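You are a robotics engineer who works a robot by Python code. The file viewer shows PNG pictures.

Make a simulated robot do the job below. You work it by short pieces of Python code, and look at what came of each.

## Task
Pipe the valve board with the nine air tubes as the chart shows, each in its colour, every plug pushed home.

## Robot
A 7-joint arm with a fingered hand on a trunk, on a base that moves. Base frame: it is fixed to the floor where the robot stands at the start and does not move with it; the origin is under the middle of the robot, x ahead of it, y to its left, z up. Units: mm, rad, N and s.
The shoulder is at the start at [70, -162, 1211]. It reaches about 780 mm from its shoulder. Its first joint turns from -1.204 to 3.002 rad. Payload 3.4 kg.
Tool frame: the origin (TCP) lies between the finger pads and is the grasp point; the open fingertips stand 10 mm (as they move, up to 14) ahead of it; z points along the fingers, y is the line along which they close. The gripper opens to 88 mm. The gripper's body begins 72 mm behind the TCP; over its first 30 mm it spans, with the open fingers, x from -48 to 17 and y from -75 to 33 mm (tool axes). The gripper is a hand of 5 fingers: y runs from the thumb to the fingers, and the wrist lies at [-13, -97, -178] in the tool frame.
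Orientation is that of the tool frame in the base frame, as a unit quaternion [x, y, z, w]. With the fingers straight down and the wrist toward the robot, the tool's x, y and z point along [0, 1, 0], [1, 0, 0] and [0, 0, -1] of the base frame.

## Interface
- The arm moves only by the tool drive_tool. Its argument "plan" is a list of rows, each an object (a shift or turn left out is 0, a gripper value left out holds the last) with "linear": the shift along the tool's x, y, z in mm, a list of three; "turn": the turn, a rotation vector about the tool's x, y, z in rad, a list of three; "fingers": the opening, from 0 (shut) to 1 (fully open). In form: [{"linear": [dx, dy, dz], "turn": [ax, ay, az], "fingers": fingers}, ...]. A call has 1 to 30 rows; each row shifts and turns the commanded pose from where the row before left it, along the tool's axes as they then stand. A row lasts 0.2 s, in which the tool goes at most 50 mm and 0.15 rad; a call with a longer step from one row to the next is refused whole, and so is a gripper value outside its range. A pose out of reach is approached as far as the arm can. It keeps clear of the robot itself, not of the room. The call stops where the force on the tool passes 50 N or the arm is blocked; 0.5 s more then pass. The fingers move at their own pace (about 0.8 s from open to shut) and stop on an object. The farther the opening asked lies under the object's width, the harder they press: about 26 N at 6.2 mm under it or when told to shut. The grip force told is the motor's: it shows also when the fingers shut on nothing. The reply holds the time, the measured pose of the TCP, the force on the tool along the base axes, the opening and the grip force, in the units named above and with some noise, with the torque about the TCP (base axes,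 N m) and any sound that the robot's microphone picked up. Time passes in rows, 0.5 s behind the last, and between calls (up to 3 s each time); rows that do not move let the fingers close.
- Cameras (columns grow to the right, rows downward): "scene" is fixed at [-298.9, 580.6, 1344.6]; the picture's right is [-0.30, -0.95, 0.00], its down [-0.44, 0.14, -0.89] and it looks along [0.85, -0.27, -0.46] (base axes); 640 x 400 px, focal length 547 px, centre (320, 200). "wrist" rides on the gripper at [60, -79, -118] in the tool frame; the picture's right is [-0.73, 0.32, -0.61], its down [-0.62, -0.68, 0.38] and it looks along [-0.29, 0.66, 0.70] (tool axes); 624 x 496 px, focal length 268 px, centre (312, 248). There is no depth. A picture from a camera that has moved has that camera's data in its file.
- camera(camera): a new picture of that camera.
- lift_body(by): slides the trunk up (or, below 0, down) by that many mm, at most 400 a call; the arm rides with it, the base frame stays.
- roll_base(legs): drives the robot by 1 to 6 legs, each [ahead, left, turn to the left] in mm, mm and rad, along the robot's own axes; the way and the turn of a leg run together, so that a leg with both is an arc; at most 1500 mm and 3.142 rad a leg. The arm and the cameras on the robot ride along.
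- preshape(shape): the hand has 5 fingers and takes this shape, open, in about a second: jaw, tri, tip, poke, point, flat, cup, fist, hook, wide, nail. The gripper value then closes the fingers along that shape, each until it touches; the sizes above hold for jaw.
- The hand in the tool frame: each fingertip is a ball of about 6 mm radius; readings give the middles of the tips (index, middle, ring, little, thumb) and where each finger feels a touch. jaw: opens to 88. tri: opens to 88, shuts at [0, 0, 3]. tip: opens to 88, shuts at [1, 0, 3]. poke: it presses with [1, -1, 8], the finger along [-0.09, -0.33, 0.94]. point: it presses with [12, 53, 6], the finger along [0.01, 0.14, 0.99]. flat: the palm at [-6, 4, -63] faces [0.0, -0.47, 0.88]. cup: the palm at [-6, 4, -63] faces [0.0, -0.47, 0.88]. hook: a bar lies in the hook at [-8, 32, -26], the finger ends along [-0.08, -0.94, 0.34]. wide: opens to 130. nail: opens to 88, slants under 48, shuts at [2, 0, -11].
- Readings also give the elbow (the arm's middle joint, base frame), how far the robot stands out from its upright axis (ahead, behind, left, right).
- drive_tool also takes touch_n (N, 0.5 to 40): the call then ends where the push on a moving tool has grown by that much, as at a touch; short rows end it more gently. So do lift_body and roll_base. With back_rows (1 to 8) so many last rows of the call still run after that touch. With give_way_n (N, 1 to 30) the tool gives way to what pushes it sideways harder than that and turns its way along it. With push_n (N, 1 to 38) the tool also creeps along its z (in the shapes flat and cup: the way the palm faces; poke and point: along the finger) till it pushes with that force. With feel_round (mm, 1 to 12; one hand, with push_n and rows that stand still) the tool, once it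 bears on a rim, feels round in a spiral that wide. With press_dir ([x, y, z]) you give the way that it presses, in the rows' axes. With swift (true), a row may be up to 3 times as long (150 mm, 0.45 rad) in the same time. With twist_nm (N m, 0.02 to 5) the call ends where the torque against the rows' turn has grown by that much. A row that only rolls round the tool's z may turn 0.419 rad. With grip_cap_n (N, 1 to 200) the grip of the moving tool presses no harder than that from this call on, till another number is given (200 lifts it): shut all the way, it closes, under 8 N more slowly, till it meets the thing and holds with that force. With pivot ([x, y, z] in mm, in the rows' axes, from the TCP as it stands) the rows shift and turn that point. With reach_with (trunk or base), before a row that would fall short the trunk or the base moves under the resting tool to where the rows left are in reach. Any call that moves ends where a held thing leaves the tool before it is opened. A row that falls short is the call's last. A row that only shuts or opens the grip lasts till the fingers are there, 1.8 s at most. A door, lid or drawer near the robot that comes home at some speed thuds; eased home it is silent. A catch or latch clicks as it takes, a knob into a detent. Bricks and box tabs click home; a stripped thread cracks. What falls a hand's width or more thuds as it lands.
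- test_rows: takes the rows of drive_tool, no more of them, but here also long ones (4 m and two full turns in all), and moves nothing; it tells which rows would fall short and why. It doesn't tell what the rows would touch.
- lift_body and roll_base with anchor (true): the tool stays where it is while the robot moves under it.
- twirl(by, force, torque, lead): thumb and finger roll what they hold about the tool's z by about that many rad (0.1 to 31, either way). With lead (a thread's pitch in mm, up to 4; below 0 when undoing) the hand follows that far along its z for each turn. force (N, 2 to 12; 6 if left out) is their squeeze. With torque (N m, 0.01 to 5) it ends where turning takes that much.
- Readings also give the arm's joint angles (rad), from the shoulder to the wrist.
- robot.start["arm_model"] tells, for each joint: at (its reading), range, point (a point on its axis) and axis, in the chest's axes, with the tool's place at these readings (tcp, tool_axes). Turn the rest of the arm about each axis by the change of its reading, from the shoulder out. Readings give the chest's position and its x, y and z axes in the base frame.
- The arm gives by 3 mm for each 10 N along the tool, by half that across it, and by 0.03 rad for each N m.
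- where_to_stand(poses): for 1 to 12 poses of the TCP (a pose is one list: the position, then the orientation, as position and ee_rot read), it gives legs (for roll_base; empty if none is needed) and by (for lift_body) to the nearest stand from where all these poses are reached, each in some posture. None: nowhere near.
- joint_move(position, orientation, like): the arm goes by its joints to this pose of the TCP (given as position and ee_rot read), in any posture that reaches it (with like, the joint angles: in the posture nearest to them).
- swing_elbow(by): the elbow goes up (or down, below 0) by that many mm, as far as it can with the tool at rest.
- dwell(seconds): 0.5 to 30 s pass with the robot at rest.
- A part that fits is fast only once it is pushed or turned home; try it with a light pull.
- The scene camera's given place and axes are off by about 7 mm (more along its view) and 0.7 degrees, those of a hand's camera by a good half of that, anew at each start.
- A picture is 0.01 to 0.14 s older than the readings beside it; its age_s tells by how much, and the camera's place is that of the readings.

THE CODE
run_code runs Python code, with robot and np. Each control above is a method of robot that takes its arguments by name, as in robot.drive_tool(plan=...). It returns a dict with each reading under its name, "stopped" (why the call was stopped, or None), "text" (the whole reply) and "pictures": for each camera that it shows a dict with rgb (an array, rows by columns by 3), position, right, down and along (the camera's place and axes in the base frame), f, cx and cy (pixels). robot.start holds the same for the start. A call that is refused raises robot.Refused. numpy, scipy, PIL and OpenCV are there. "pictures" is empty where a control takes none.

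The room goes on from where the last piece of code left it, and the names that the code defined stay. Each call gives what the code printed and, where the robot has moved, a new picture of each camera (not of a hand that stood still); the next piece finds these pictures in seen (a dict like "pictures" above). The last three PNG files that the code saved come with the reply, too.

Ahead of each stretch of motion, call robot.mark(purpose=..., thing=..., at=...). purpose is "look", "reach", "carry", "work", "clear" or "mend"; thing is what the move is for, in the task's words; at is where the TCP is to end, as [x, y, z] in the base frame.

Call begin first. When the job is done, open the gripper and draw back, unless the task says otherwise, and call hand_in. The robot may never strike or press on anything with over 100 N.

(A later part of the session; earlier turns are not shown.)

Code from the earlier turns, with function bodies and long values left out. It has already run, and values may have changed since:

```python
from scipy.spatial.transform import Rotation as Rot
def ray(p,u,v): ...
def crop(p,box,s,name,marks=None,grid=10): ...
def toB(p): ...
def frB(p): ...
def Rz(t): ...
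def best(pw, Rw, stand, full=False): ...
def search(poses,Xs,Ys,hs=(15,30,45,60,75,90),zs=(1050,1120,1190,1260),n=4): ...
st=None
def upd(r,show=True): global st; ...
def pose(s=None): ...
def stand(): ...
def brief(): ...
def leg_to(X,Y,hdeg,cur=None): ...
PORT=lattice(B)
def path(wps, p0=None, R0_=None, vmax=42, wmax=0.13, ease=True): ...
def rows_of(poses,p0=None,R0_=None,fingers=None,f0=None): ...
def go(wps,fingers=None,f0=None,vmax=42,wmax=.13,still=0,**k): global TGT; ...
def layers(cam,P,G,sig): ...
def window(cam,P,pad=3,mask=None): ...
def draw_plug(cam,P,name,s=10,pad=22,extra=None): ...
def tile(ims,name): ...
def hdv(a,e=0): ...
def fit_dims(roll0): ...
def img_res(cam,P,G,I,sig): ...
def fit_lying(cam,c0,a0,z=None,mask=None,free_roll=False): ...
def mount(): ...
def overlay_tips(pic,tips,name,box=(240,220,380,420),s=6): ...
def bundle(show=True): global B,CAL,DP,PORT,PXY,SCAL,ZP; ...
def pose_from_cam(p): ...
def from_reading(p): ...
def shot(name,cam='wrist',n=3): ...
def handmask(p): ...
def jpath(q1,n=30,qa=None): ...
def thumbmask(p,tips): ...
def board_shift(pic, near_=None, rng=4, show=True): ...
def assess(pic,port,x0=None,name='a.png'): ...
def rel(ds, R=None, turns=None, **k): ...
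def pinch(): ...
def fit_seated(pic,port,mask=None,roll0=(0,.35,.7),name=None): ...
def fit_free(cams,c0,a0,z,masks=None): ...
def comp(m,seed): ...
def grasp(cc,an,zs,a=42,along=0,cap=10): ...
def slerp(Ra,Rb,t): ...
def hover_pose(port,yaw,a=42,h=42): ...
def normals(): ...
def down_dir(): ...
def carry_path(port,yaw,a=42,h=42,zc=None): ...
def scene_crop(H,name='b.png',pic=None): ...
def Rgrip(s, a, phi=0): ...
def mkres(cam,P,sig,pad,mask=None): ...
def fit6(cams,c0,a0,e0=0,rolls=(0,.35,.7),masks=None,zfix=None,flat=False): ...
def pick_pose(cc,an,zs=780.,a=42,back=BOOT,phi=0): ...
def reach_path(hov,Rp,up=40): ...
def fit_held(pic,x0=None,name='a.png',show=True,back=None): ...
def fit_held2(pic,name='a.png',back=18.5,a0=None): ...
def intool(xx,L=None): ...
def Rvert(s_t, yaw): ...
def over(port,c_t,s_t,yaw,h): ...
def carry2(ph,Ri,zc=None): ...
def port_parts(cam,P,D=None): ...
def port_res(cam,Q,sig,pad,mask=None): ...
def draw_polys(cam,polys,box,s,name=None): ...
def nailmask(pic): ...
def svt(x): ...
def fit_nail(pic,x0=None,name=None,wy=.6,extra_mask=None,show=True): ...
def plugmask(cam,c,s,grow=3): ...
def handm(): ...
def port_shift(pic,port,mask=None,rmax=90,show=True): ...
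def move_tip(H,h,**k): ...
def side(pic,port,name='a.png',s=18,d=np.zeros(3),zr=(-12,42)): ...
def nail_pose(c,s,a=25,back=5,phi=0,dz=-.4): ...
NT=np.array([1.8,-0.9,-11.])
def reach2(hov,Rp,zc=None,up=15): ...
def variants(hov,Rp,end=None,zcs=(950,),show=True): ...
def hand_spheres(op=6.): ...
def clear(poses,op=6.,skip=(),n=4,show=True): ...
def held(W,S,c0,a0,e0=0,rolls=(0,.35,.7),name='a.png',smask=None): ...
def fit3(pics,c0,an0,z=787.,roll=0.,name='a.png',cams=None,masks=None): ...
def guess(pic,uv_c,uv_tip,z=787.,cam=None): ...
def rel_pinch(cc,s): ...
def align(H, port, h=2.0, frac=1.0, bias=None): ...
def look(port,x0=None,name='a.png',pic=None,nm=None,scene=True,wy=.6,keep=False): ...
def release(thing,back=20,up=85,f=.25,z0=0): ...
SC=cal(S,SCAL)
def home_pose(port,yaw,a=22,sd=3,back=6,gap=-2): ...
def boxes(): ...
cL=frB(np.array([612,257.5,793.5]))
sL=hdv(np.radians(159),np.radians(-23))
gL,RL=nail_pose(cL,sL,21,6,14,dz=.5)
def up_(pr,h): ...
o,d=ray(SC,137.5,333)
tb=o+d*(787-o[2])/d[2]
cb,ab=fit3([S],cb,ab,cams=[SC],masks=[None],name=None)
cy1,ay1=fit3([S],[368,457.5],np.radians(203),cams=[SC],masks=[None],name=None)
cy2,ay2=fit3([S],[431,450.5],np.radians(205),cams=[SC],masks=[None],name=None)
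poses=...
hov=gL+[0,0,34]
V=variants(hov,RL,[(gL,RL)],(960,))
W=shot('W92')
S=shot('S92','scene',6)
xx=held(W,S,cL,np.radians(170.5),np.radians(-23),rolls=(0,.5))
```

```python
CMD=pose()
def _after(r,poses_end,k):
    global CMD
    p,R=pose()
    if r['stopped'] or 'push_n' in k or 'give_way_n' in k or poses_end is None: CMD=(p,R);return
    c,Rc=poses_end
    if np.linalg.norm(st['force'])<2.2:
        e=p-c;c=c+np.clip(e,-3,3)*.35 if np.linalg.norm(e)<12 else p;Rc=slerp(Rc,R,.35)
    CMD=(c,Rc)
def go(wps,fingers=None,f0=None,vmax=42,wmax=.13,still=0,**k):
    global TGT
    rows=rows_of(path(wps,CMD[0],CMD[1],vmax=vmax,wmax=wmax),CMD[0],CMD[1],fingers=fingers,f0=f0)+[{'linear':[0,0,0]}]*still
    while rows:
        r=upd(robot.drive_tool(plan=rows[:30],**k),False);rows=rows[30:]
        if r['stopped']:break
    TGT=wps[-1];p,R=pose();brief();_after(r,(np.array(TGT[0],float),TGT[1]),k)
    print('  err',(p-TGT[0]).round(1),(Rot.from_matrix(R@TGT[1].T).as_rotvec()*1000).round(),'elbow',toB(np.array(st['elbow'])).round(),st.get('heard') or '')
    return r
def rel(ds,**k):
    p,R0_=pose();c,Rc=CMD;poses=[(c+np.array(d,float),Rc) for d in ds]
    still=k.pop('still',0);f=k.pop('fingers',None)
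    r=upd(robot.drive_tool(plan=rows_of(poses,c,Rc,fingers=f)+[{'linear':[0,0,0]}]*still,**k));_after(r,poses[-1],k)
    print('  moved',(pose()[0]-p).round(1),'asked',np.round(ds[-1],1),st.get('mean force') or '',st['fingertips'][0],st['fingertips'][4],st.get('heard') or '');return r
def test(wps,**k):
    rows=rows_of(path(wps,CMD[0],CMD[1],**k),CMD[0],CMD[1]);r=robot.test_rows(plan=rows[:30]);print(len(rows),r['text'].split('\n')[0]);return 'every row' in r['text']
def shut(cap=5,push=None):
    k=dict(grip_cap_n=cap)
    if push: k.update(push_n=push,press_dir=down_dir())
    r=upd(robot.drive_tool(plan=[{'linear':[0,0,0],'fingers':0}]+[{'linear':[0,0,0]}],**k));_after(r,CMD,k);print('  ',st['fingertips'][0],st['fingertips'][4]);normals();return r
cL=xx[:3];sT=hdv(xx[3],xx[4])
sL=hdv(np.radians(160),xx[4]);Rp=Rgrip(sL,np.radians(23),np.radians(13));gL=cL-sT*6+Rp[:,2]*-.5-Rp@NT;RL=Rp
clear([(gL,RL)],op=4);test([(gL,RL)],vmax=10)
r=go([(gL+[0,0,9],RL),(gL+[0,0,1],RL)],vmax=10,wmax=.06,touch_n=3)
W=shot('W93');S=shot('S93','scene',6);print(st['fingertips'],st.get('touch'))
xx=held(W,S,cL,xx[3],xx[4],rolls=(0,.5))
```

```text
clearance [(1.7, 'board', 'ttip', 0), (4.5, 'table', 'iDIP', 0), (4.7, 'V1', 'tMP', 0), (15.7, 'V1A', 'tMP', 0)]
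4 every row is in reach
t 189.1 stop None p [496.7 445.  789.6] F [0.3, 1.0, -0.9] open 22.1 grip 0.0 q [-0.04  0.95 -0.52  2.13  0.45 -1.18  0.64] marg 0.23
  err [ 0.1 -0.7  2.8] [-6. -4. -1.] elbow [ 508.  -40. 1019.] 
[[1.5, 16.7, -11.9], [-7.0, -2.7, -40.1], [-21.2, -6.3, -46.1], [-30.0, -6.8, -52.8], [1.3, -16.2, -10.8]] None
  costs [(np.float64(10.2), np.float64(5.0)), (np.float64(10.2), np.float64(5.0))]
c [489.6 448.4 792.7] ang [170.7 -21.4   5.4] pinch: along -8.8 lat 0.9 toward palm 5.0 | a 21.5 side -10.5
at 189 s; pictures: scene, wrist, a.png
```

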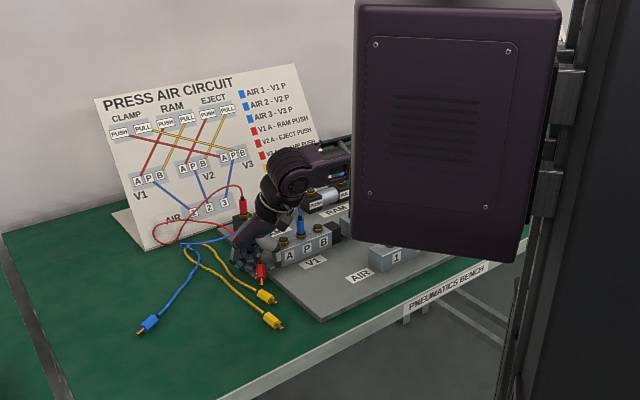

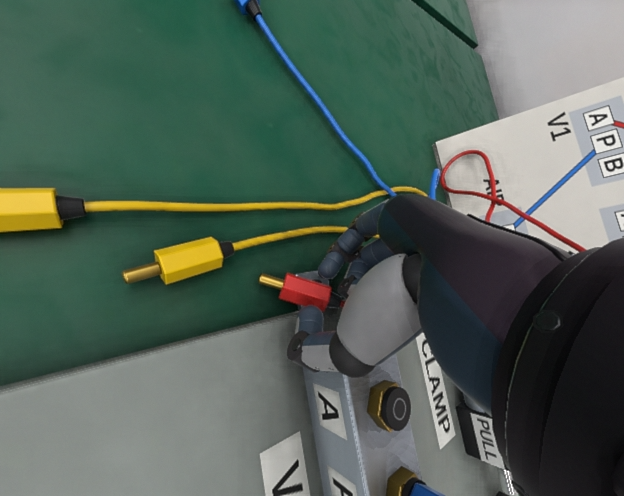

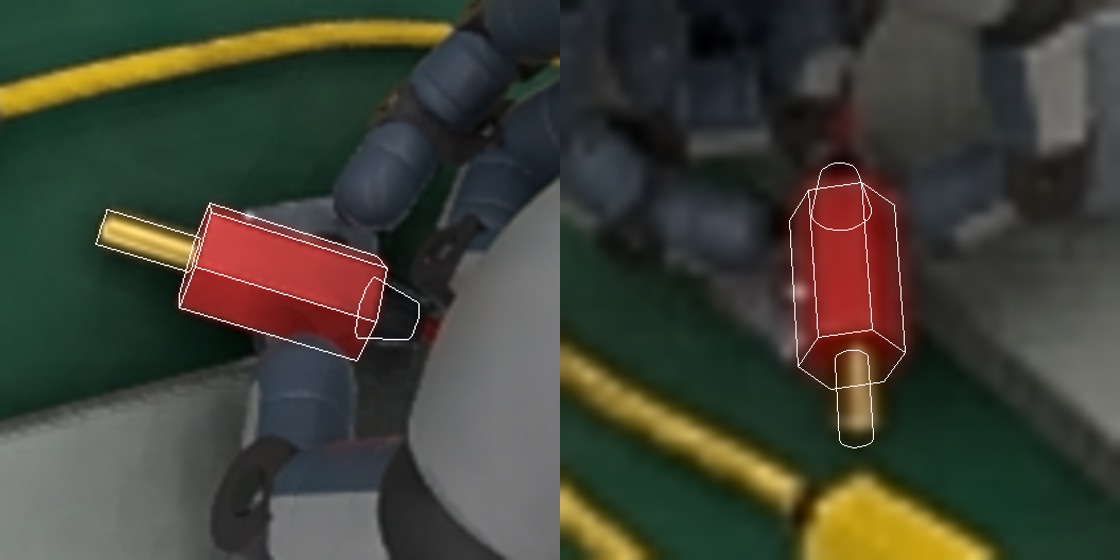

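```python
def settle_on(xx,back=6,palm=.5,lat=-.8,turn=0.,**k):
    p,R=pose();s=hdv(xx[3],xx[4]);u=np.cross(R[:,1],s);u/=np.linalg.norm(u)
    want=xx[:3]-s*back+u*palm+R[:,1]*lat;d=want-pinch();print('  shift',d.round(1))
    return rel([d*.6,d] if np.linalg.norm(d)>4 else [d],**k)
r=settle_on(xx,6,.5,.3,touch_n=2.5)
print(st.get('touch'))
W=shot('W94');S=shot('S94','scene',6)
xx=held(W,S,xx[:3],xx[3],xx[4],rolls=(0,.5))
```

```text
shift [-0.9 -0.3 -5.3]
t 190.0 stop None p [497.6 445.6 785. ] F [0.0, 0.1, -0.2] open 22.0 grip 0.1 q [-0.04  0.94 -0.52  2.12  0.44 -1.18  0.64] marg 0.24
  moved [ 0.9  0.6 -4.6] asked [-0.9 -0.3 -5.3]  [1.5, 16.7, -11.9] [1.3, -16.2, -10.8] 
None
  costs [(np.float64(10.3), np.float64(-1.0)), (np.float64(10.3), np.float64(-1.0))]
c [487.5 449.2 791. ] ang [167.  -18.2  -0.6] pinch: along -10.3 lat 2.6 toward palm 2.2 | a 17.4 side -8.1
at 191 s; pictures: scene, wrist, a.png
```

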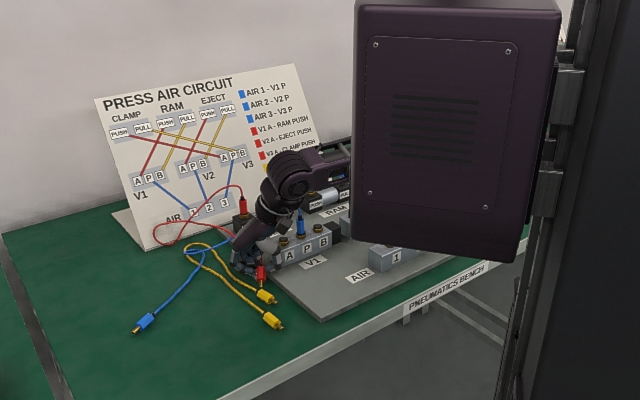

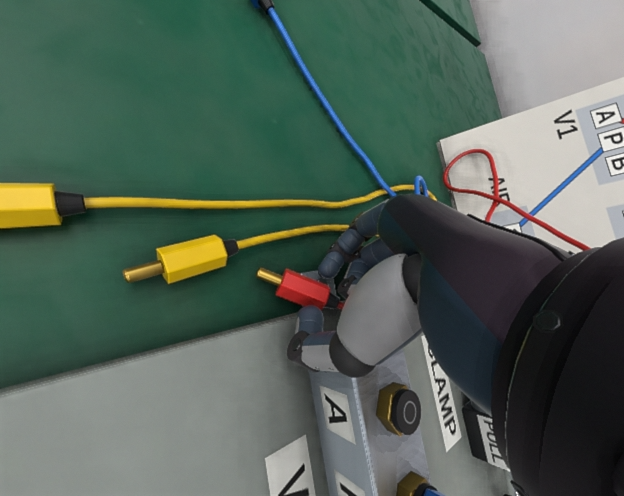

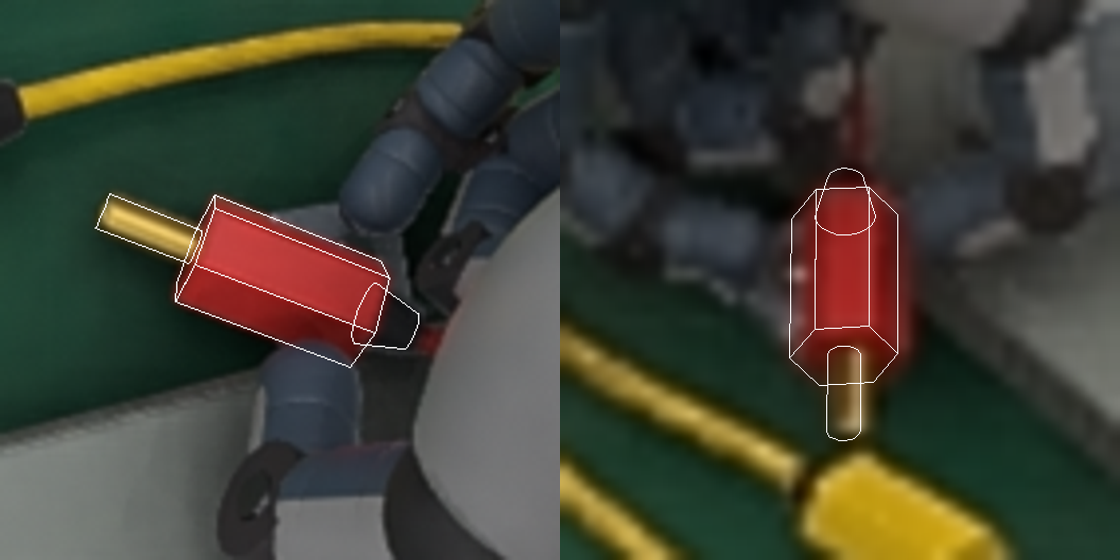

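```python
r=settle_on(xx,6,.8,1.2,touch_n=2.5);print(st.get('touch'))
r=shut(5)
W=shot('W95');S=shot('S95','scene',6)
xx=held(W,S,xx[:3],xx[3],xx[4],rolls=(0,.5))
```

```text
shift [-3.5  0.5 -2.6]
t 191.7 stop stopped in row 2: the force on the tool changed by as much as was asked; the commanded pose now lies on the row's line, as far along as the tool got p [493.9 446.1 784.1] F [-0.1, 2.9, 0.0] open 22.5 grip 0.0 q [-0.04  0.93 -0.52  2.12  0.43 -1.18  0.64] marg 0.24
  moved [-3.7  0.5 -0.9] asked [-3.5  0.5 -2.6]  [2.2, 16.9, -10.1] [2.3, -17.9, -11.9] 
[[-2.1, 13.0, -4.6], None, None, None, None]
t 193.3 stop stopped in row 2: the held thing left the tool; the commanded pose is now the measured one p [496.1 446.1 784.1] F [0.7, 4.3, -1.4] open 19.0 grip 5.4 q [-0.04  0.93 -0.52  2.12  0.44 -1.18  0.64] marg 0.24
   [2.7, 15.8, -11.0] [2.3, -11.9, -12.5]
   index centre [  2.7  15.8 -11. ] z 791.4 touch-centre (tool) [-4.9 -3.8  5.3] elev -30.0
  costs [(np.float64(8.1), np.float64(-64.0)), (np.float64(9.9), np.float64(-5.0))]
c [487.7 453.3 791. ] ang [166.8 -16.9 -64.1] pinch: along -8.5 lat 0.6 toward palm 1.5 | a 16.0 side -8.4
at 198 s; pictures: scene, wrist, a.png
```

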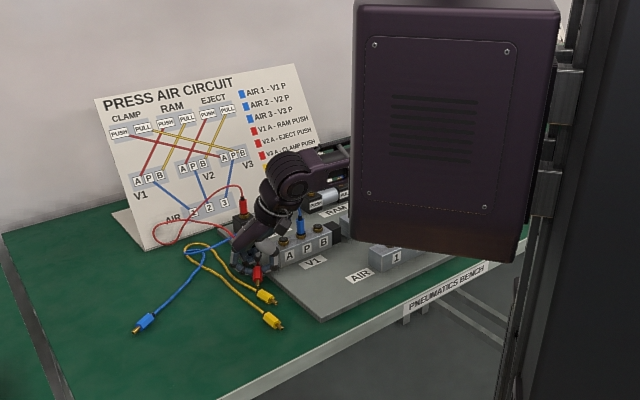

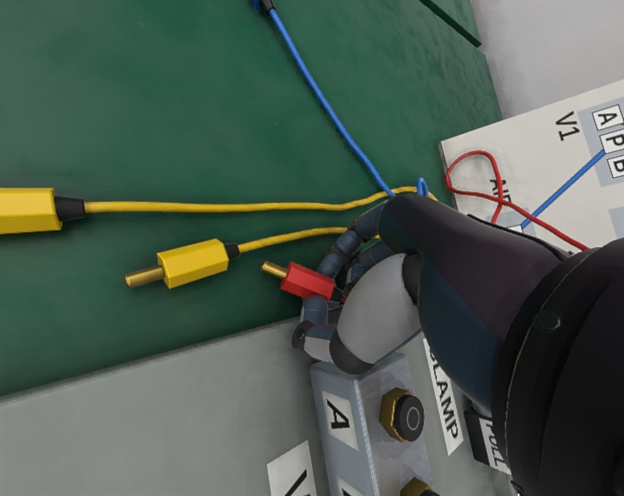

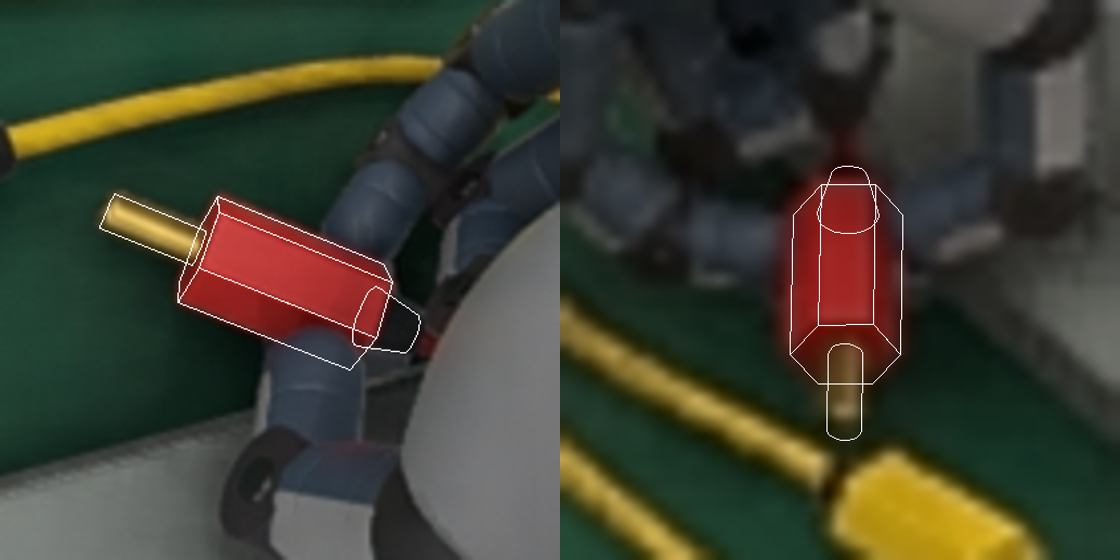

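```python
R=pose()[1];yv=R[:,1].copy();yv[2]=0;s_=hdv(xx[3])
r=rel([yv*2+s_*.5,yv*4+s_*1],still=2,fingers=0,grip_cap_n=5);normals()
W=shot('W96');S=shot('S96','scene',6)
xx=held(W,S,xx[:3]+yv*2,xx[3],xx[4],rolls=(0,.5))
```

```text
t 201.4 stop None p [495.6 449.  785.2] F [-0.1, -0.3, 0.6] open 13.2 grip 2.9 q [-0.03  0.92 -0.53  2.11  0.44 -1.19  0.63] marg 0.23
  moved [-0.5  2.9  1.1] asked [0.7 3.7 0. ] [-0.15, -0.03, 0.1] [2.9, 12.1, -11.6] [1.7, -10.9, -11.3] 
   index centre [  2.9  12.1 -11.6] z 793.9 touch-centre (tool) [-1.  -3.6 -0.2] elev 15.0
   thumb centre [  1.7 -10.9 -11.3] z 798.4 touch-centre (tool) [ 0.6  4.9 -0.6] elev -5.0
  costs [(np.float64(11.8), np.float64(-9.0)), (np.float64(11.7), np.float64(51.0))]
c [486.8 455.9 792.5] ang [164.2 -15.6  51.3] pinch: along -8.7 lat -0.2 toward palm 1.1 | a 14.1 side -6.3
at 201 s; pictures: scene, wrist, a.png
```

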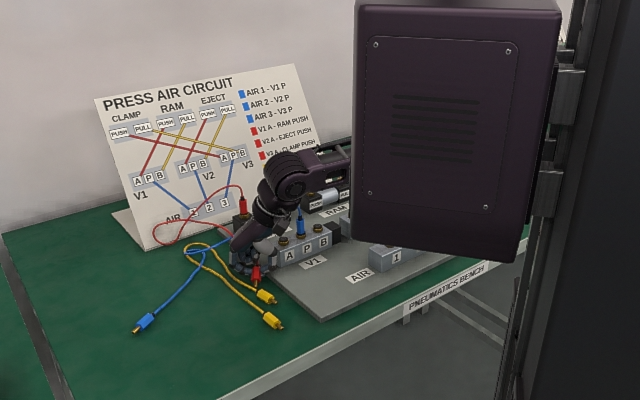

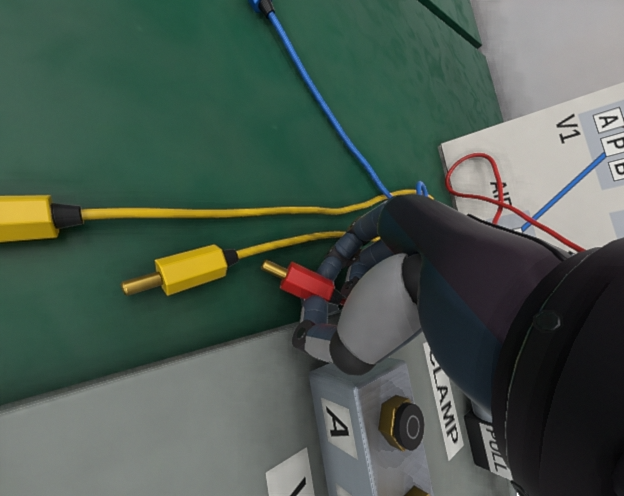

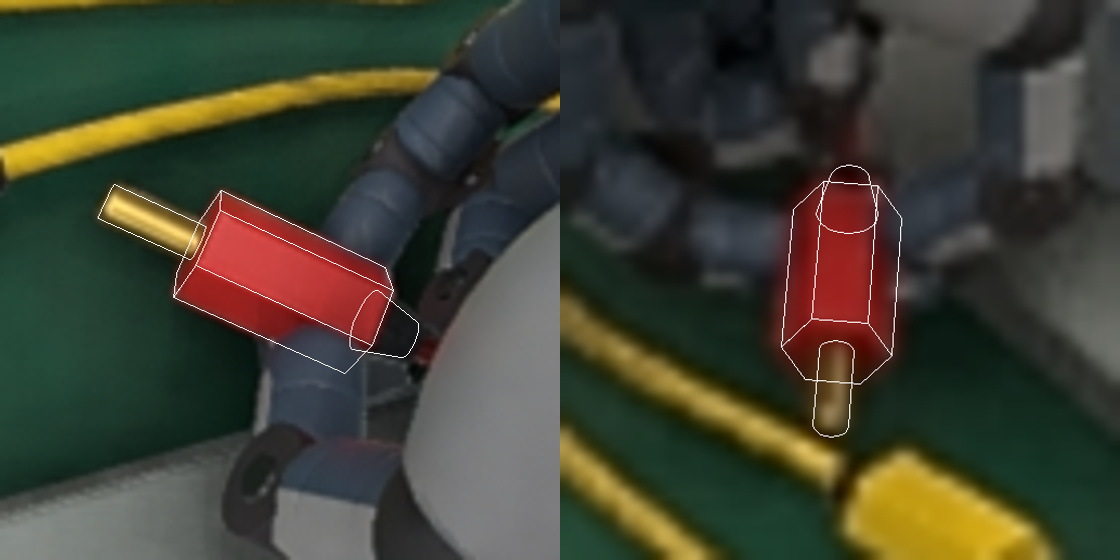

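```python
robot.mark(purpose='carry',thing="red tube's second plug to V3 A",at=(PORT['V3A']+[0,0,20]).tolist())
r=rel([[0,0,4],[0,0,11],[-1,1,19],[-2,2,28],[-3,3,38]],grip_cap_n=12,fingers=0)
normals()
W=shot('W97');xh=fit_nail(W,name='a.png')
S=shot('S97','scene',6);crop(S,(120,130,360,345),4,'b.png')
```

```text
t 202.7 stop None p [492.  451.7 822.3] F [0.8, 0.2, -0.8] open 12.0 grip 5.5 q [ 0.03  0.98 -0.53  2.22  0.5  -1.29  0.68] marg 0.13
  moved [-3.6  2.7 37.1] asked [-3  3 38]  [3.2, 12.3, -10.8] [1.7, -10.9, -11.3] 
   index centre [  3.2  12.3 -10.8] z 830.1 touch-centre (tool) [-1. -4.  0.] elev 12.0
   thumb centre [  1.7 -10.9 -11.3] z 835.5 touch-centre (tool) [0.7 5.5 0.1] elev -13.0
held c [10.6  0.9 -7.5] a 15.2 side -5.5 roll 5.0 ahead 8.8 off [-0.8 -1.3] cost [np.float64(10.9), np.float64(10.9), np.float64(10.9), np.float64(10.9)] tips [[36.0, -1.6, -0.6], [36.0, -1.6, -0.6], [36.1, -1.7, -0.7]]
at 203 s; pictures: scene, wrist, a.png, b.png
```

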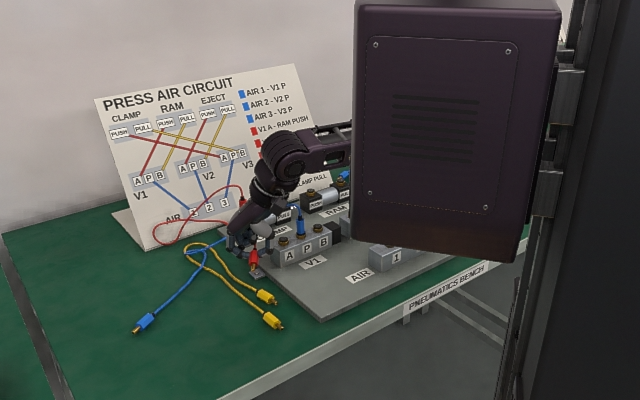

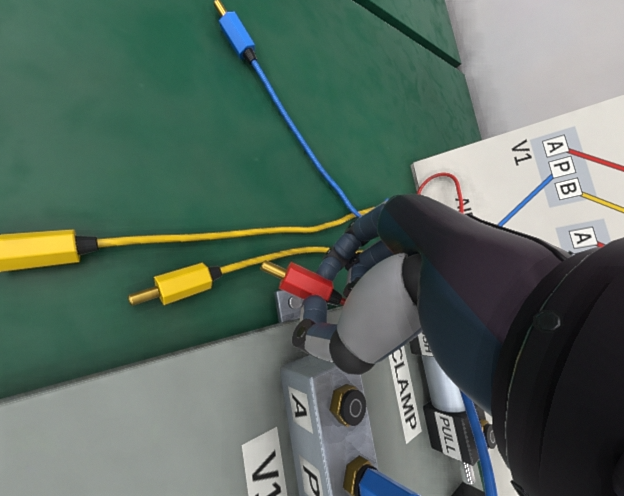

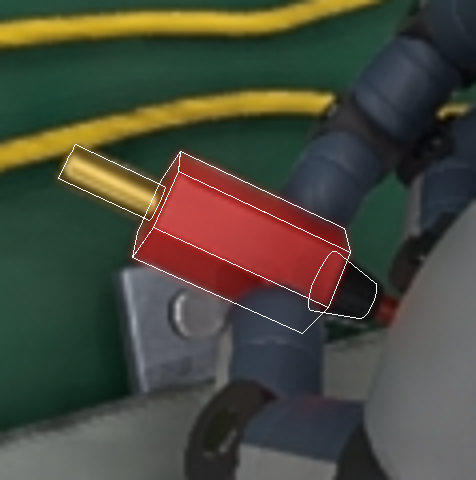

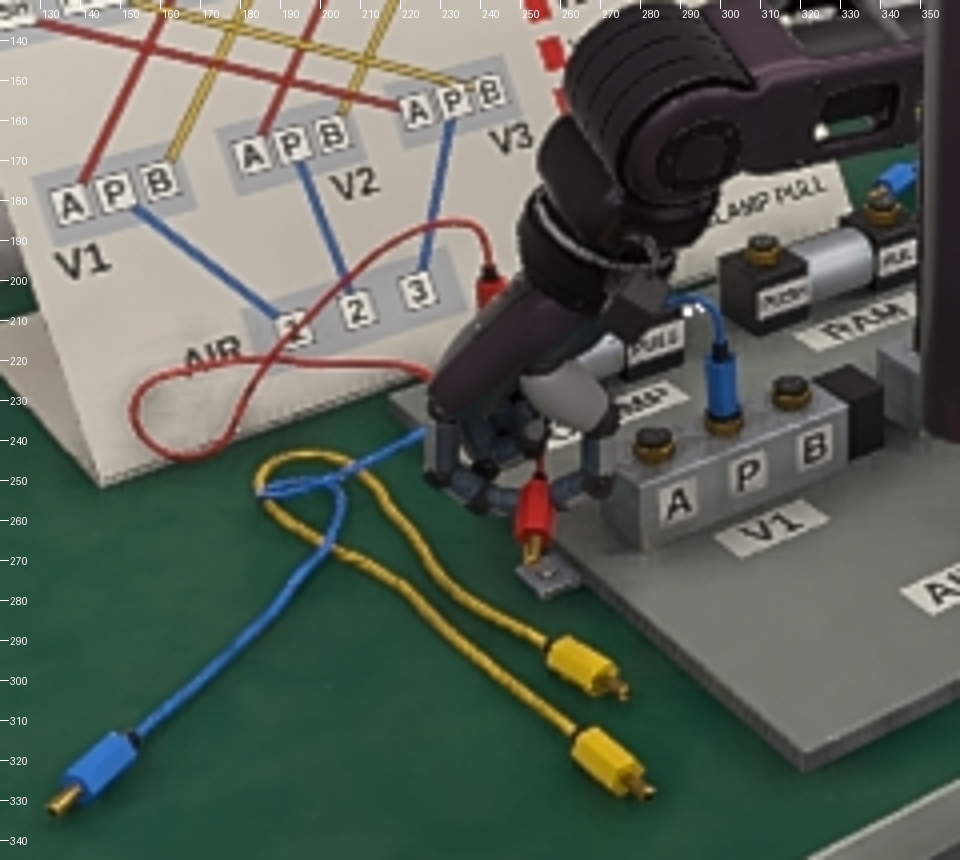

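```python
c_t,s_t=xh[:3],svt(xh)
ph,Ri=over('V3A',c_t,s_t,118,18)
def ride(pr,S0,S1):
    # pose after the base went from stand S0 to S1 (X,Y,h rad)
    dR=Rz(S1[2]-S0[2]);b0=frB(np.array([S0[0],S0[1],0]));b1=frB(np.array([S1[0],S1[1],0]));return b1+dR@(pr[0]-b0),dR@pr[1]
S0=stand()
for S1 in[(150,200,20),(175,205,16),(160,190,16),(170,180,22)]:
    S1r=(S1[0],S1[1],np.radians(S1[2]),1211);print(S1,[round(best(*q,S1r),2) for q in [(ph,Ri),(ph-[0,0,35],Ri),(ph+[0,0,60],Ri)]+poses[3:9]])
S1=(160,190,np.radians(18),1211)
p,R=pose();Ri0=Rz(S0[2]-S1[2])@Ri
w=[(frB(np.array([630,272,890.])),slerp(R,Ri0,.1)),(frB(np.array([690,285,965.])),slerp(R,Ri0,.45)),(frB(np.array([745,280,1000.])),slerp(R,Ri0,.8))]
test(w,vmax=36,wmax=.12);clear(path(w),op=0);q=ride(w[-1],S0,S1);print(toB(q[0]),best(*w[-1],S0))
```

```text
(150, 200, 20) [np.float64(0.07), np.float64(-0.0), np.float64(0.14), np.float64(0.69), np.float64(0.36), np.float64(0.77), np.float64(0.27), np.float64(0.56), np.float64(0.72)]
(175, 205, 16) [np.float64(0.1), np.float64(0.03), np.float64(0.17), np.float64(0.63), np.float64(0.33), np.float64(0.75), np.float64(0.34), np.float64(0.57), np.float64(0.66)]
(160, 190, 16) [np.float64(0.15), np.float64(0.09), np.float64(0.22), np.float64(0.58), np.float64(0.33), np.float64(0.73), np.float64(0.35), np.float64(0.59), np.float64(0.7)]
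(170, 180, 22) [np.float64(0.16), np.float64(0.1), np.float64(0.18), np.float64(0.68), np.float64(0.3), np.float64(0.82), np.float64(0.42), np.float64(0.62), np.float64(0.62)]
15 every row is in reach
  clearance [(37.6, 'V1', 'tIP', 0), (38.2, 'V1A', 'tIP', 0), (59.1, 'board', 'ttip', 0), (63.9, 'table', 'iDIP', 0)]
[ 693.32   63.52 1000.  ] 0.46936326137597684
at 203 s; pictures: scene, wrist
```

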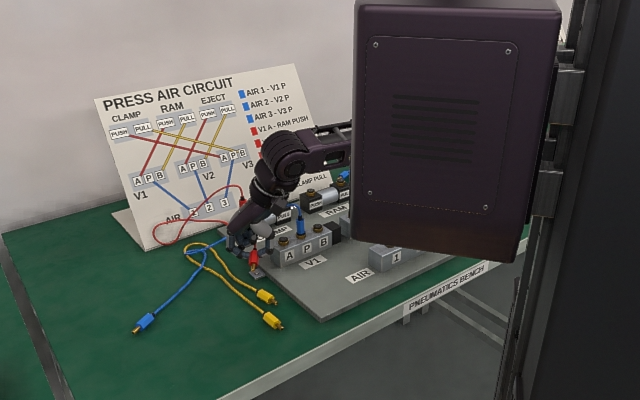

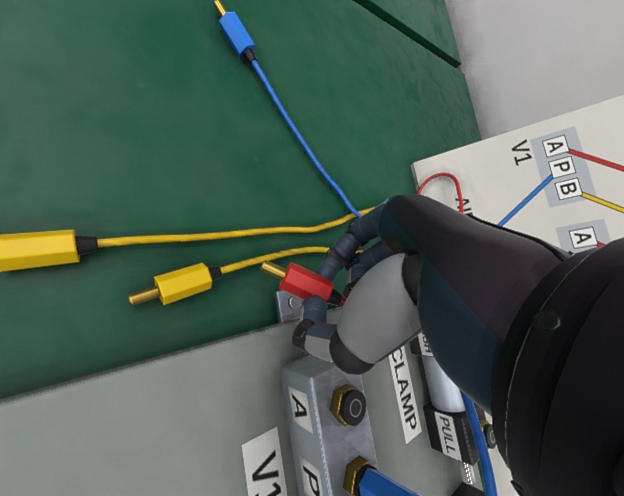

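```python
ph,Ri=over('V3A',c_t,s_t,113,18)
search([(ph-[0,0,35],Ri),(ph+[0,0,60],Ri)]+poses[3:9],(120,150,180),(180,150,120,90),hs=(10,18,26,34),zs=(1211,),n=8)
```

```text
(0.31, 120, 150, 18, 1211, [0.31, 0.44, 0.43, 0.33, 0.74, 0.35, 0.5, 0.79])
   (0.29, 180, 180, 10, 1211, [0.29, 0.41, 0.43, 0.29, 0.75, 0.45, 0.55, 0.66])
   (0.29, 150, 150, 18, 1211, [0.34, 0.39, 0.47, 0.29, 0.74, 0.48, 0.56, 0.68])
   (0.29, 120, 120, 34, 1211, [0.32, 0.3, 0.73, 0.29, 0.8, 0.46, 0.6, 0.68])
   (0.29, 120, 120, 26, 1211, [0.38, 0.38, 0.52, 0.29, 0.75, 0.48, 0.54, 0.72])
   (0.29, 120, 120, 18, 1211, [0.43, 0.51, 0.29, 0.31, 0.71, 0.47, 0.42, 0.78])
   (0.28, 150, 150, 26, 1211, [0.29, 0.29, 0.66, 0.28, 0.82, 0.47, 0.61, 0.64])
   (0.27, 150, 150, 10, 1211, [0.38, 0.52, 0.27, 0.3, 0.67, 0.46, 0.48, 0.74])
at 203 s; pictures: none, as the robot has not moved
```

```python
S1=(145,145,np.radians(20),1211);Ri0=Rz(S0[2]-S1[2])@Ri
w=[(frB(np.array([630,272,890.])),slerp(R,Ri0,.1)),(frB(np.array([690,282,965.])),slerp(R,Ri0,.45)),(frB(np.array([745,270,1000.])),slerp(R,Ri0,.8))]
if test(w,vmax=36,wmax=.12):
    r=go(w,vmax=36,wmax=.12,fingers=0,grip_cap_n=12);normals()
    S=shot('S98','scene',6);crop(S,(100,60,360,345),3,'b.png')
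```

```text
15 every row is in reach
t 206.2 stop None p [ 612.6  505.7 1000.3] F [-0.2, -0.3, -1.3] open 12.0 grip 5.7 q [ 0.08  1.62 -0.66  2.12 -1.5  -0.24  1.75] marg 0.39
  err [1.3 1.4 0.3] [-3.  5. -1.] elbow [ 551.  -93. 1216.] 
   index centre [  3.2  12.3 -10.8] z 1005.4 touch-centre (tool) [-1.7 -4.3 -1. ] elev 13.0
   thumb centre [  1.7 -10.9 -11.3] z 1002.3 touch-centre (tool) [ 0.2  5.  -0.2] elev 11.0
at 206 s; pictures: scene, wrist, b.png
```

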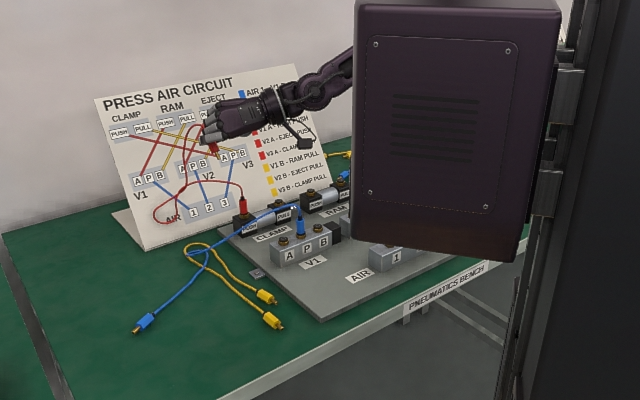

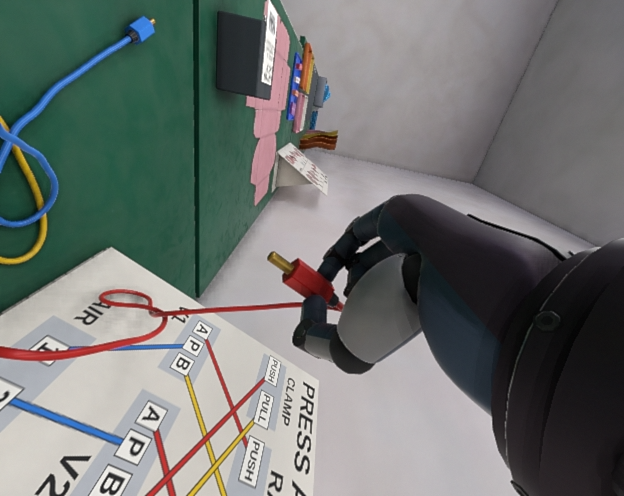

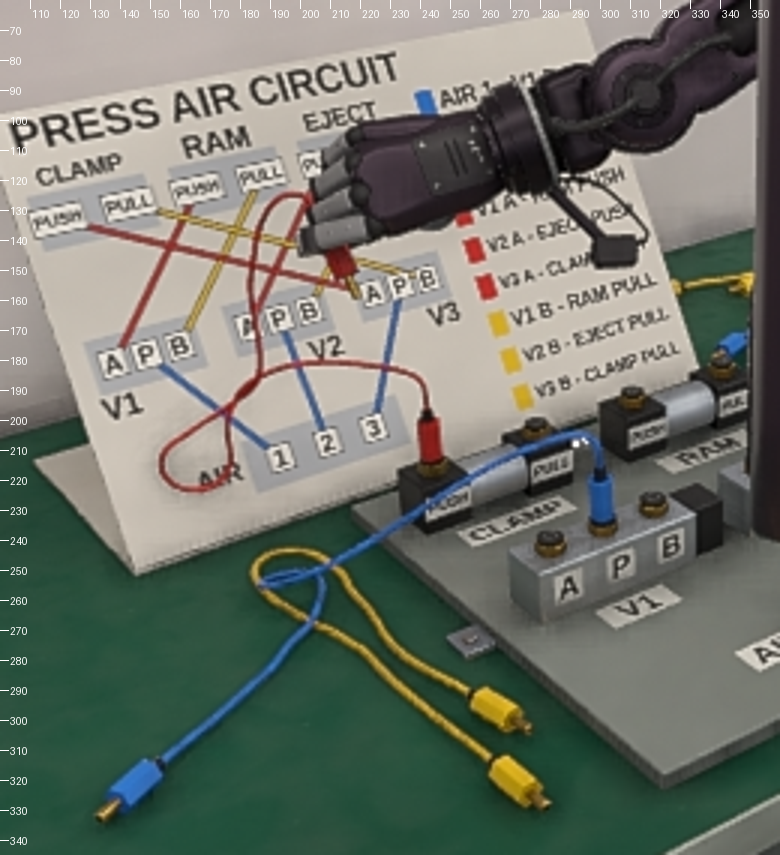

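```python
r=upd(robot.drive_tool(plan=[{'linear':[0,0,0],'fingers':0},{'linear':[0,0,0]}],grip_cap_n=13));normals()
W=shot('W99');xh=fit_nail(W,np.r_[xh[:3]+[0,0,-1.5],0,0,xh[5]],name='a.png')
crop(W,(60,270,220,380),6,'b.png');crop(S,(145,150,225,230),10,'c.png')
```

```text
t 206.6 stop None p [ 612.5  505.7 1000.4] F [0.6, 0.3, -0.4] open 10.9 grip 5.8 q [ 0.08  1.63 -0.66  2.13 -1.49 -0.25  1.74] marg 0.39
   index centre [  2.   12.2 -11.1] z 1006.7 touch-centre (tool) [-0.6 -4.3  0.1] elev -5.0
   thumb centre [  1.7 -10.9 -11.3] z 1002.4 touch-centre (tool) [0.9 4.2 0.3] elev -1.0
held c [10.4  1.7 -9.2] a -0.1 side -3.2 roll 11.0 ahead 8.5 off [-1.2 -2. ] cost [np.float64(13.3), np.float64(16.6), np.float64(16.7)] tips [[36.9, 0.2, -9.3], [37.3, -0.5, -10.2], [37.3, -0.5, -10.2]]
at 207 s; pictures: scene, wrist, a.png, b.png, c.png
```

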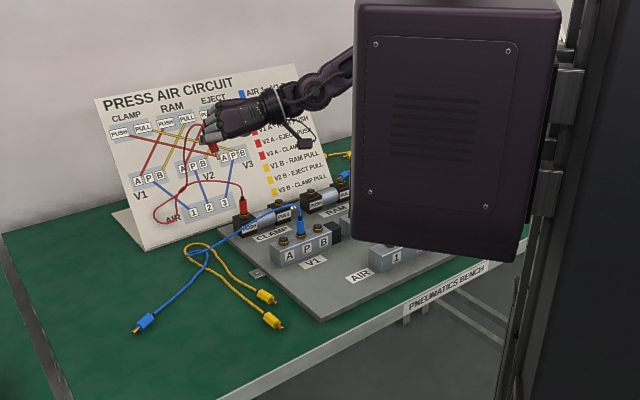

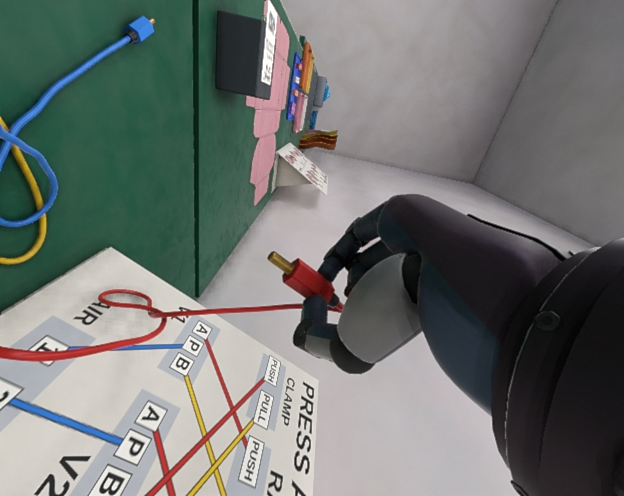

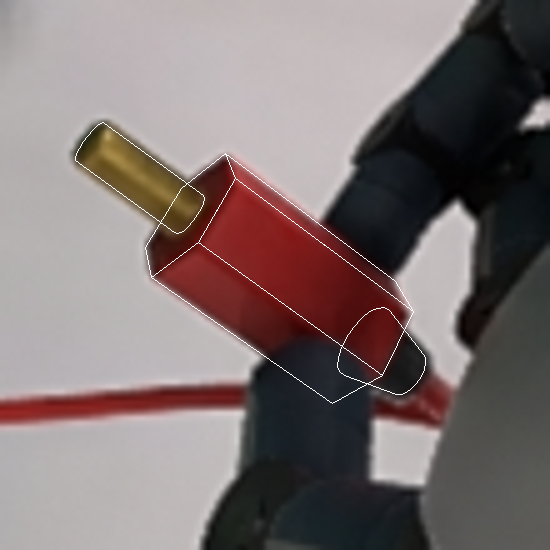

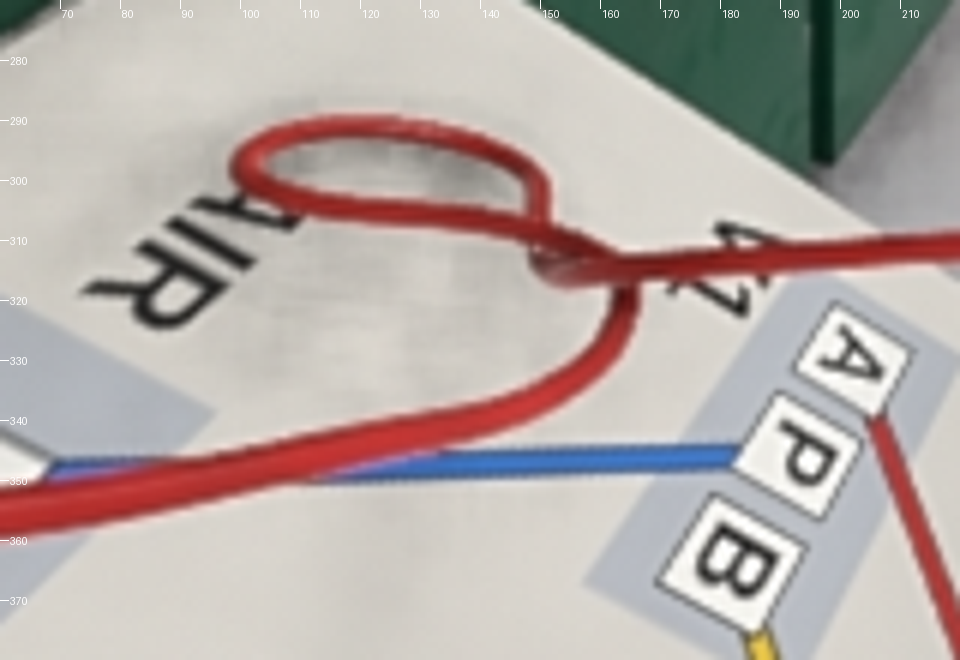

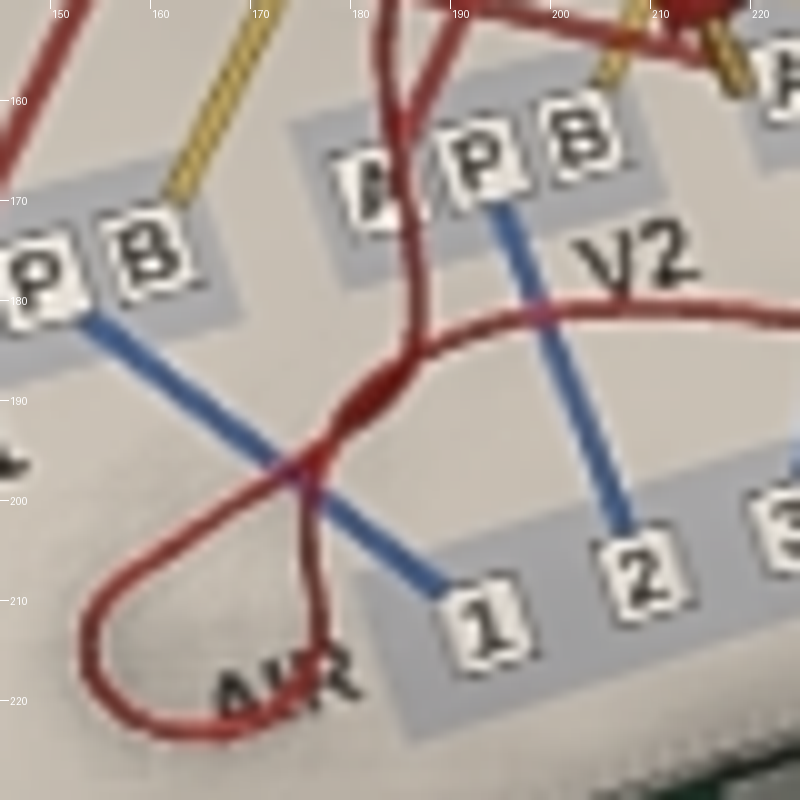

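```python
c_t=xh[:3];s10=np.array([np.cos(.17),-.05,np.sin(.17)]);s10/=np.linalg.norm(s10);c10=NT+[0,1.5,0]+s10*8.5
for yaw in (60,70,80,90):
    ph,Ri=over('V3A',c10,s10,yaw,18);print(yaw,[round(best(*q,stand()),2) for q in [(ph,Ri),(ph-[0,0,35],Ri),(ph+[0,0,60],Ri)]],end='');clear([(ph-[0,0,33],Ri)],op=0,skip=('V3A',),n=3)
ph,Ri=over('V3A',c10,s10,72,18);p,R=pose()
w=[(frB(np.array([725,150,1000.])),slerp(R,Ri,.35)),(frB(np.array([680,20,985.])),slerp(R,Ri,.75)),(frB(np.array([645,-75,945.])),Ri),(ph+[0,0,15],Ri),(ph,Ri)]
test(w+[(ph-[0,0,33],Ri)],vmax=30,wmax=.1);clear(path(w),op=0)
```

```text
60 [np.float64(0.41), np.float64(0.43), np.float64(0.39)]  clearance [(-3.2, 'board', 'cam', 0), (8.8, 'table', 'cam', 0), (15.5, 'AIR', 'cam', 0)]
70 [np.float64(0.45), np.float64(0.48), np.float64(0.45)]  clearance [(-3.2, 'board', 'cam', 0), (8.8, 'table', 'cam', 0), (13.4, 'V3P', 'tIP', 0)]
80 [np.float64(0.37), np.float64(0.36), np.float64(0.36)]  clearance [(-3.2, 'board', 'cam', 0), (8.8, 'table', 'cam', 0), (12.1, 'V3P', 'tIP', 0)]
90 [np.float64(0.27), np.float64(0.25), np.float64(0.23)]  clearance [(-3.2, 'board', 'cam', 0), (8.8, 'table', 'cam', 0), (11.9, 'V3P', 'tIP', 0)]
17 would fall short: row 16, 17 (row 16: joint 2, 3 at its end (1 is at the shoulder); short by 30.0 mm and 0.0 rad; another posture of the arm reaches the last pose; with reach_with the robot looks for a place from which the rows are in reach)
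  clearance [(29.8, 'board', 'cam', 11), (41.8, 'table', 'cam', 11), (45.4, 'V3P', 'tIP', 11), (46.3, 'V3A', 'ttip', 11)]
at 207 s; pictures: scene, wrist
```

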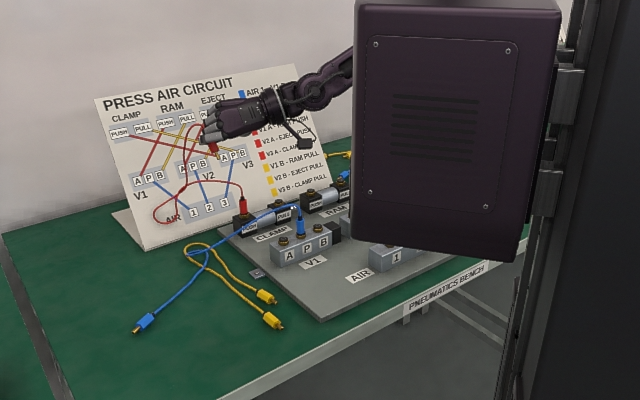

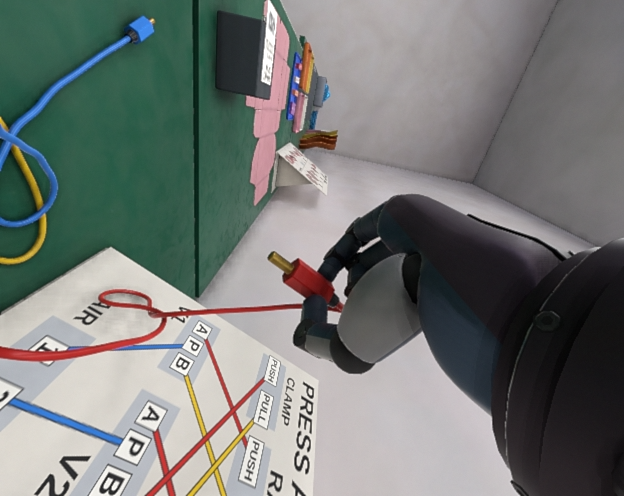

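```python
def roll(X,Y,h,**k):
    global CMD
    S0=stand();p0,R0_=pose();r=upd(robot.roll_base(legs=[leg_to(X,Y,h)],**k));CMD=pose();print('  stand',np.round(stand(),2),'tcp',toB(pose()[0]).round());return r
r=roll(145,145,20);normals()
W=shot('W100');S=shot('S100','scene',6);crop(S,(130,80,400,300),4,'b.png')
```

```text
t 208.3 stop None p [ 630.3  253.2 1000.3] F [0.5, 1.5, -0.6] open 10.9 grip 5.4 q [ 0.08  1.63 -0.66  2.12 -1.5  -0.25  1.75] marg 0.39
  stand [ 144.55  146.6     0.34 1213.  ] tcp [ 679.   27. 1000.]
   index centre [  2.6  12.4 -10.7] z 1005.9 touch-centre (tool) [-1.1 -4.4  0.2] elev -1.0
   thumb centre [  1.5 -10.3 -11.6] z 1002.7 touch-centre (tool) [-0.1  4.4  0. ] elev 13.0
at 209 s; pictures: scene, wrist, b.png
```

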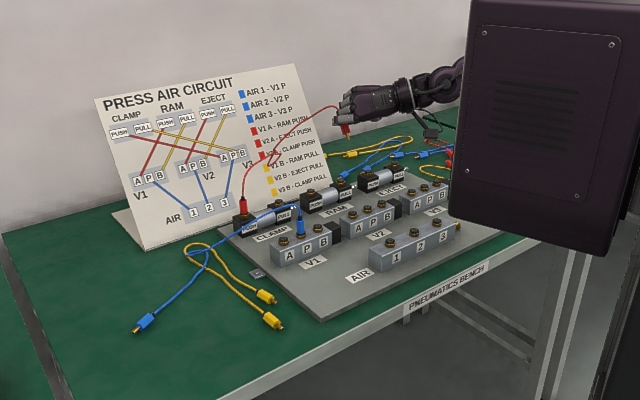

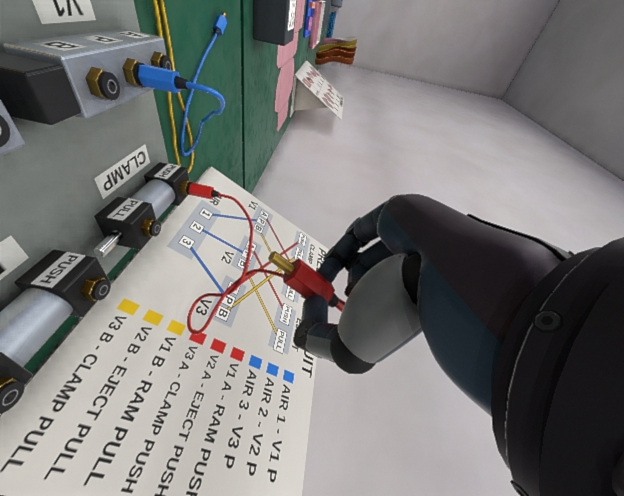

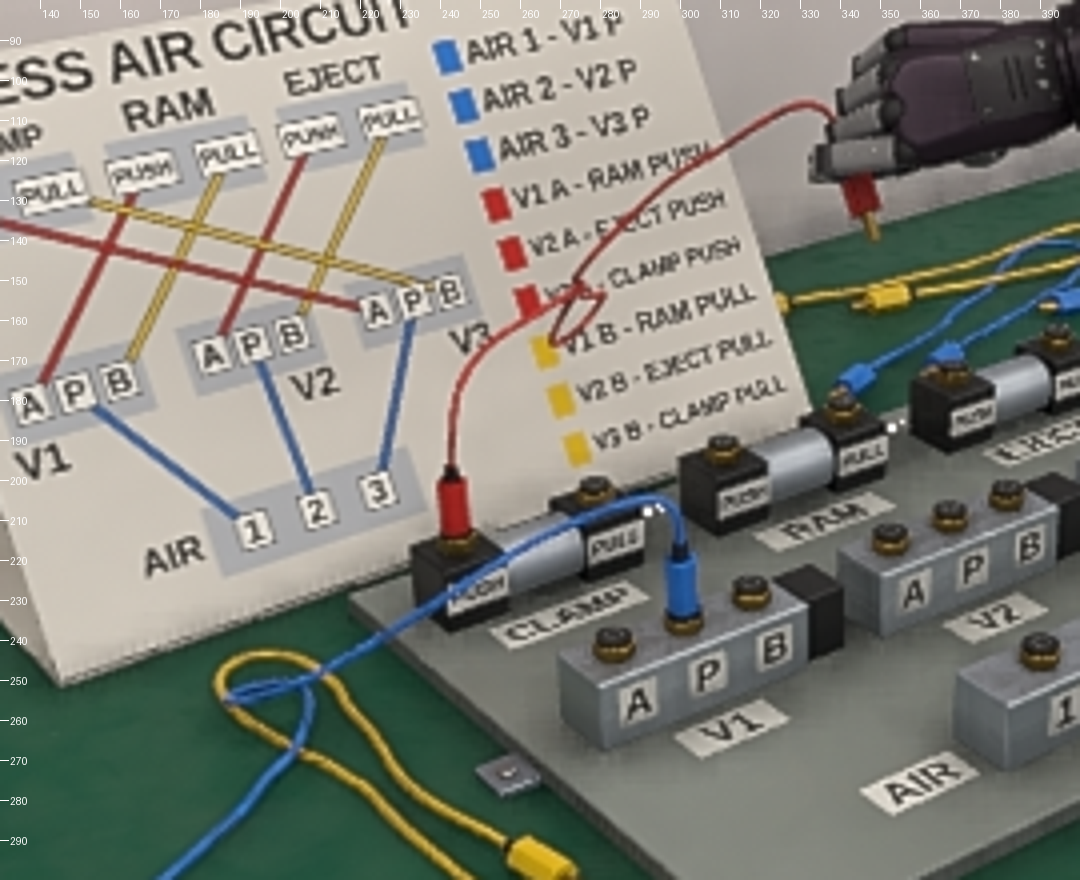

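```python
ph,Ri=over('V3A',c10,s10,72,20);p,R=pose()
w=[(frB(np.array([655,-45,965.])),slerp(R,Ri,.55)),(ph+[0,0,20],Ri),(ph,Ri)]
clear(path(w),op=0)
if test(w+[(ph-[0,0,33],Ri)],vmax=26,wmax=.1):
    r=go(w,vmax=26,wmax=.1);normals();print(st['fingertips'])
    H=look('V3A',xh);S=shot('S101','scene',6);crop(S,(200,110,470,300),4,'b.png')
```

```text
clearance [(31.8, 'board', 'cam', 6), (43.8, 'table', 'cam', 6), (47.3, 'V3P', 'tIP', 6), (47.4, 'AIR', 'cam', 6)]
11 every row is in reach
t 211.1 stop None p [636.2  99.3 894.8] F [-0.7, 0.6, 0.4] open 10.5 grip 6.0 q [-0.16  1.49 -1.04  1.93 -1.38 -1.13  1.23] marg 0.29
  err [0.8 1.8 2.5] [-2.  1. -1.] elbow [ 375. -269. 1164.] 
   index centre [  2.4  11.3 -11.5] z 894.9 touch-centre (tool) [-1.8 -3.5  1.3] elev 20.0
   thumb centre [  2.2 -11.4 -11.1] z 894.0 touch-centre (tool) [-0.2  5.8  0. ] elev 5.0
[[2.4, 11.3, -11.5], [-7.5, -1.6, -49.3], [-21.8, -3.9, -54.9], [-31.0, -4.8, -59.0], [2.2, -11.4, -11.1]]
held c [10.   1.4 -8.1] a -2.1 side -6.7 roll 9.0 ahead 7.3 off [-2.  -3.5] cost [np.float64(16.4), np.float64(16.4), np.float64(16.4)] tips [[36.3, -1.7, -9.0], [36.2, -1.6, -9.0], [36.2, -1.6, -9.0]]
port shift [ 0.2 -0.3  0.5] ['V2B', 'V3A', 'V3P', 'V3B'] cost 11.8
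tip-port (bench) [-2.7  2.4 22.6] axis [-0.22 -0.   -0.98] tilt 12.5
at 211 s; pictures: scene, wrist, a.png, b.png
```

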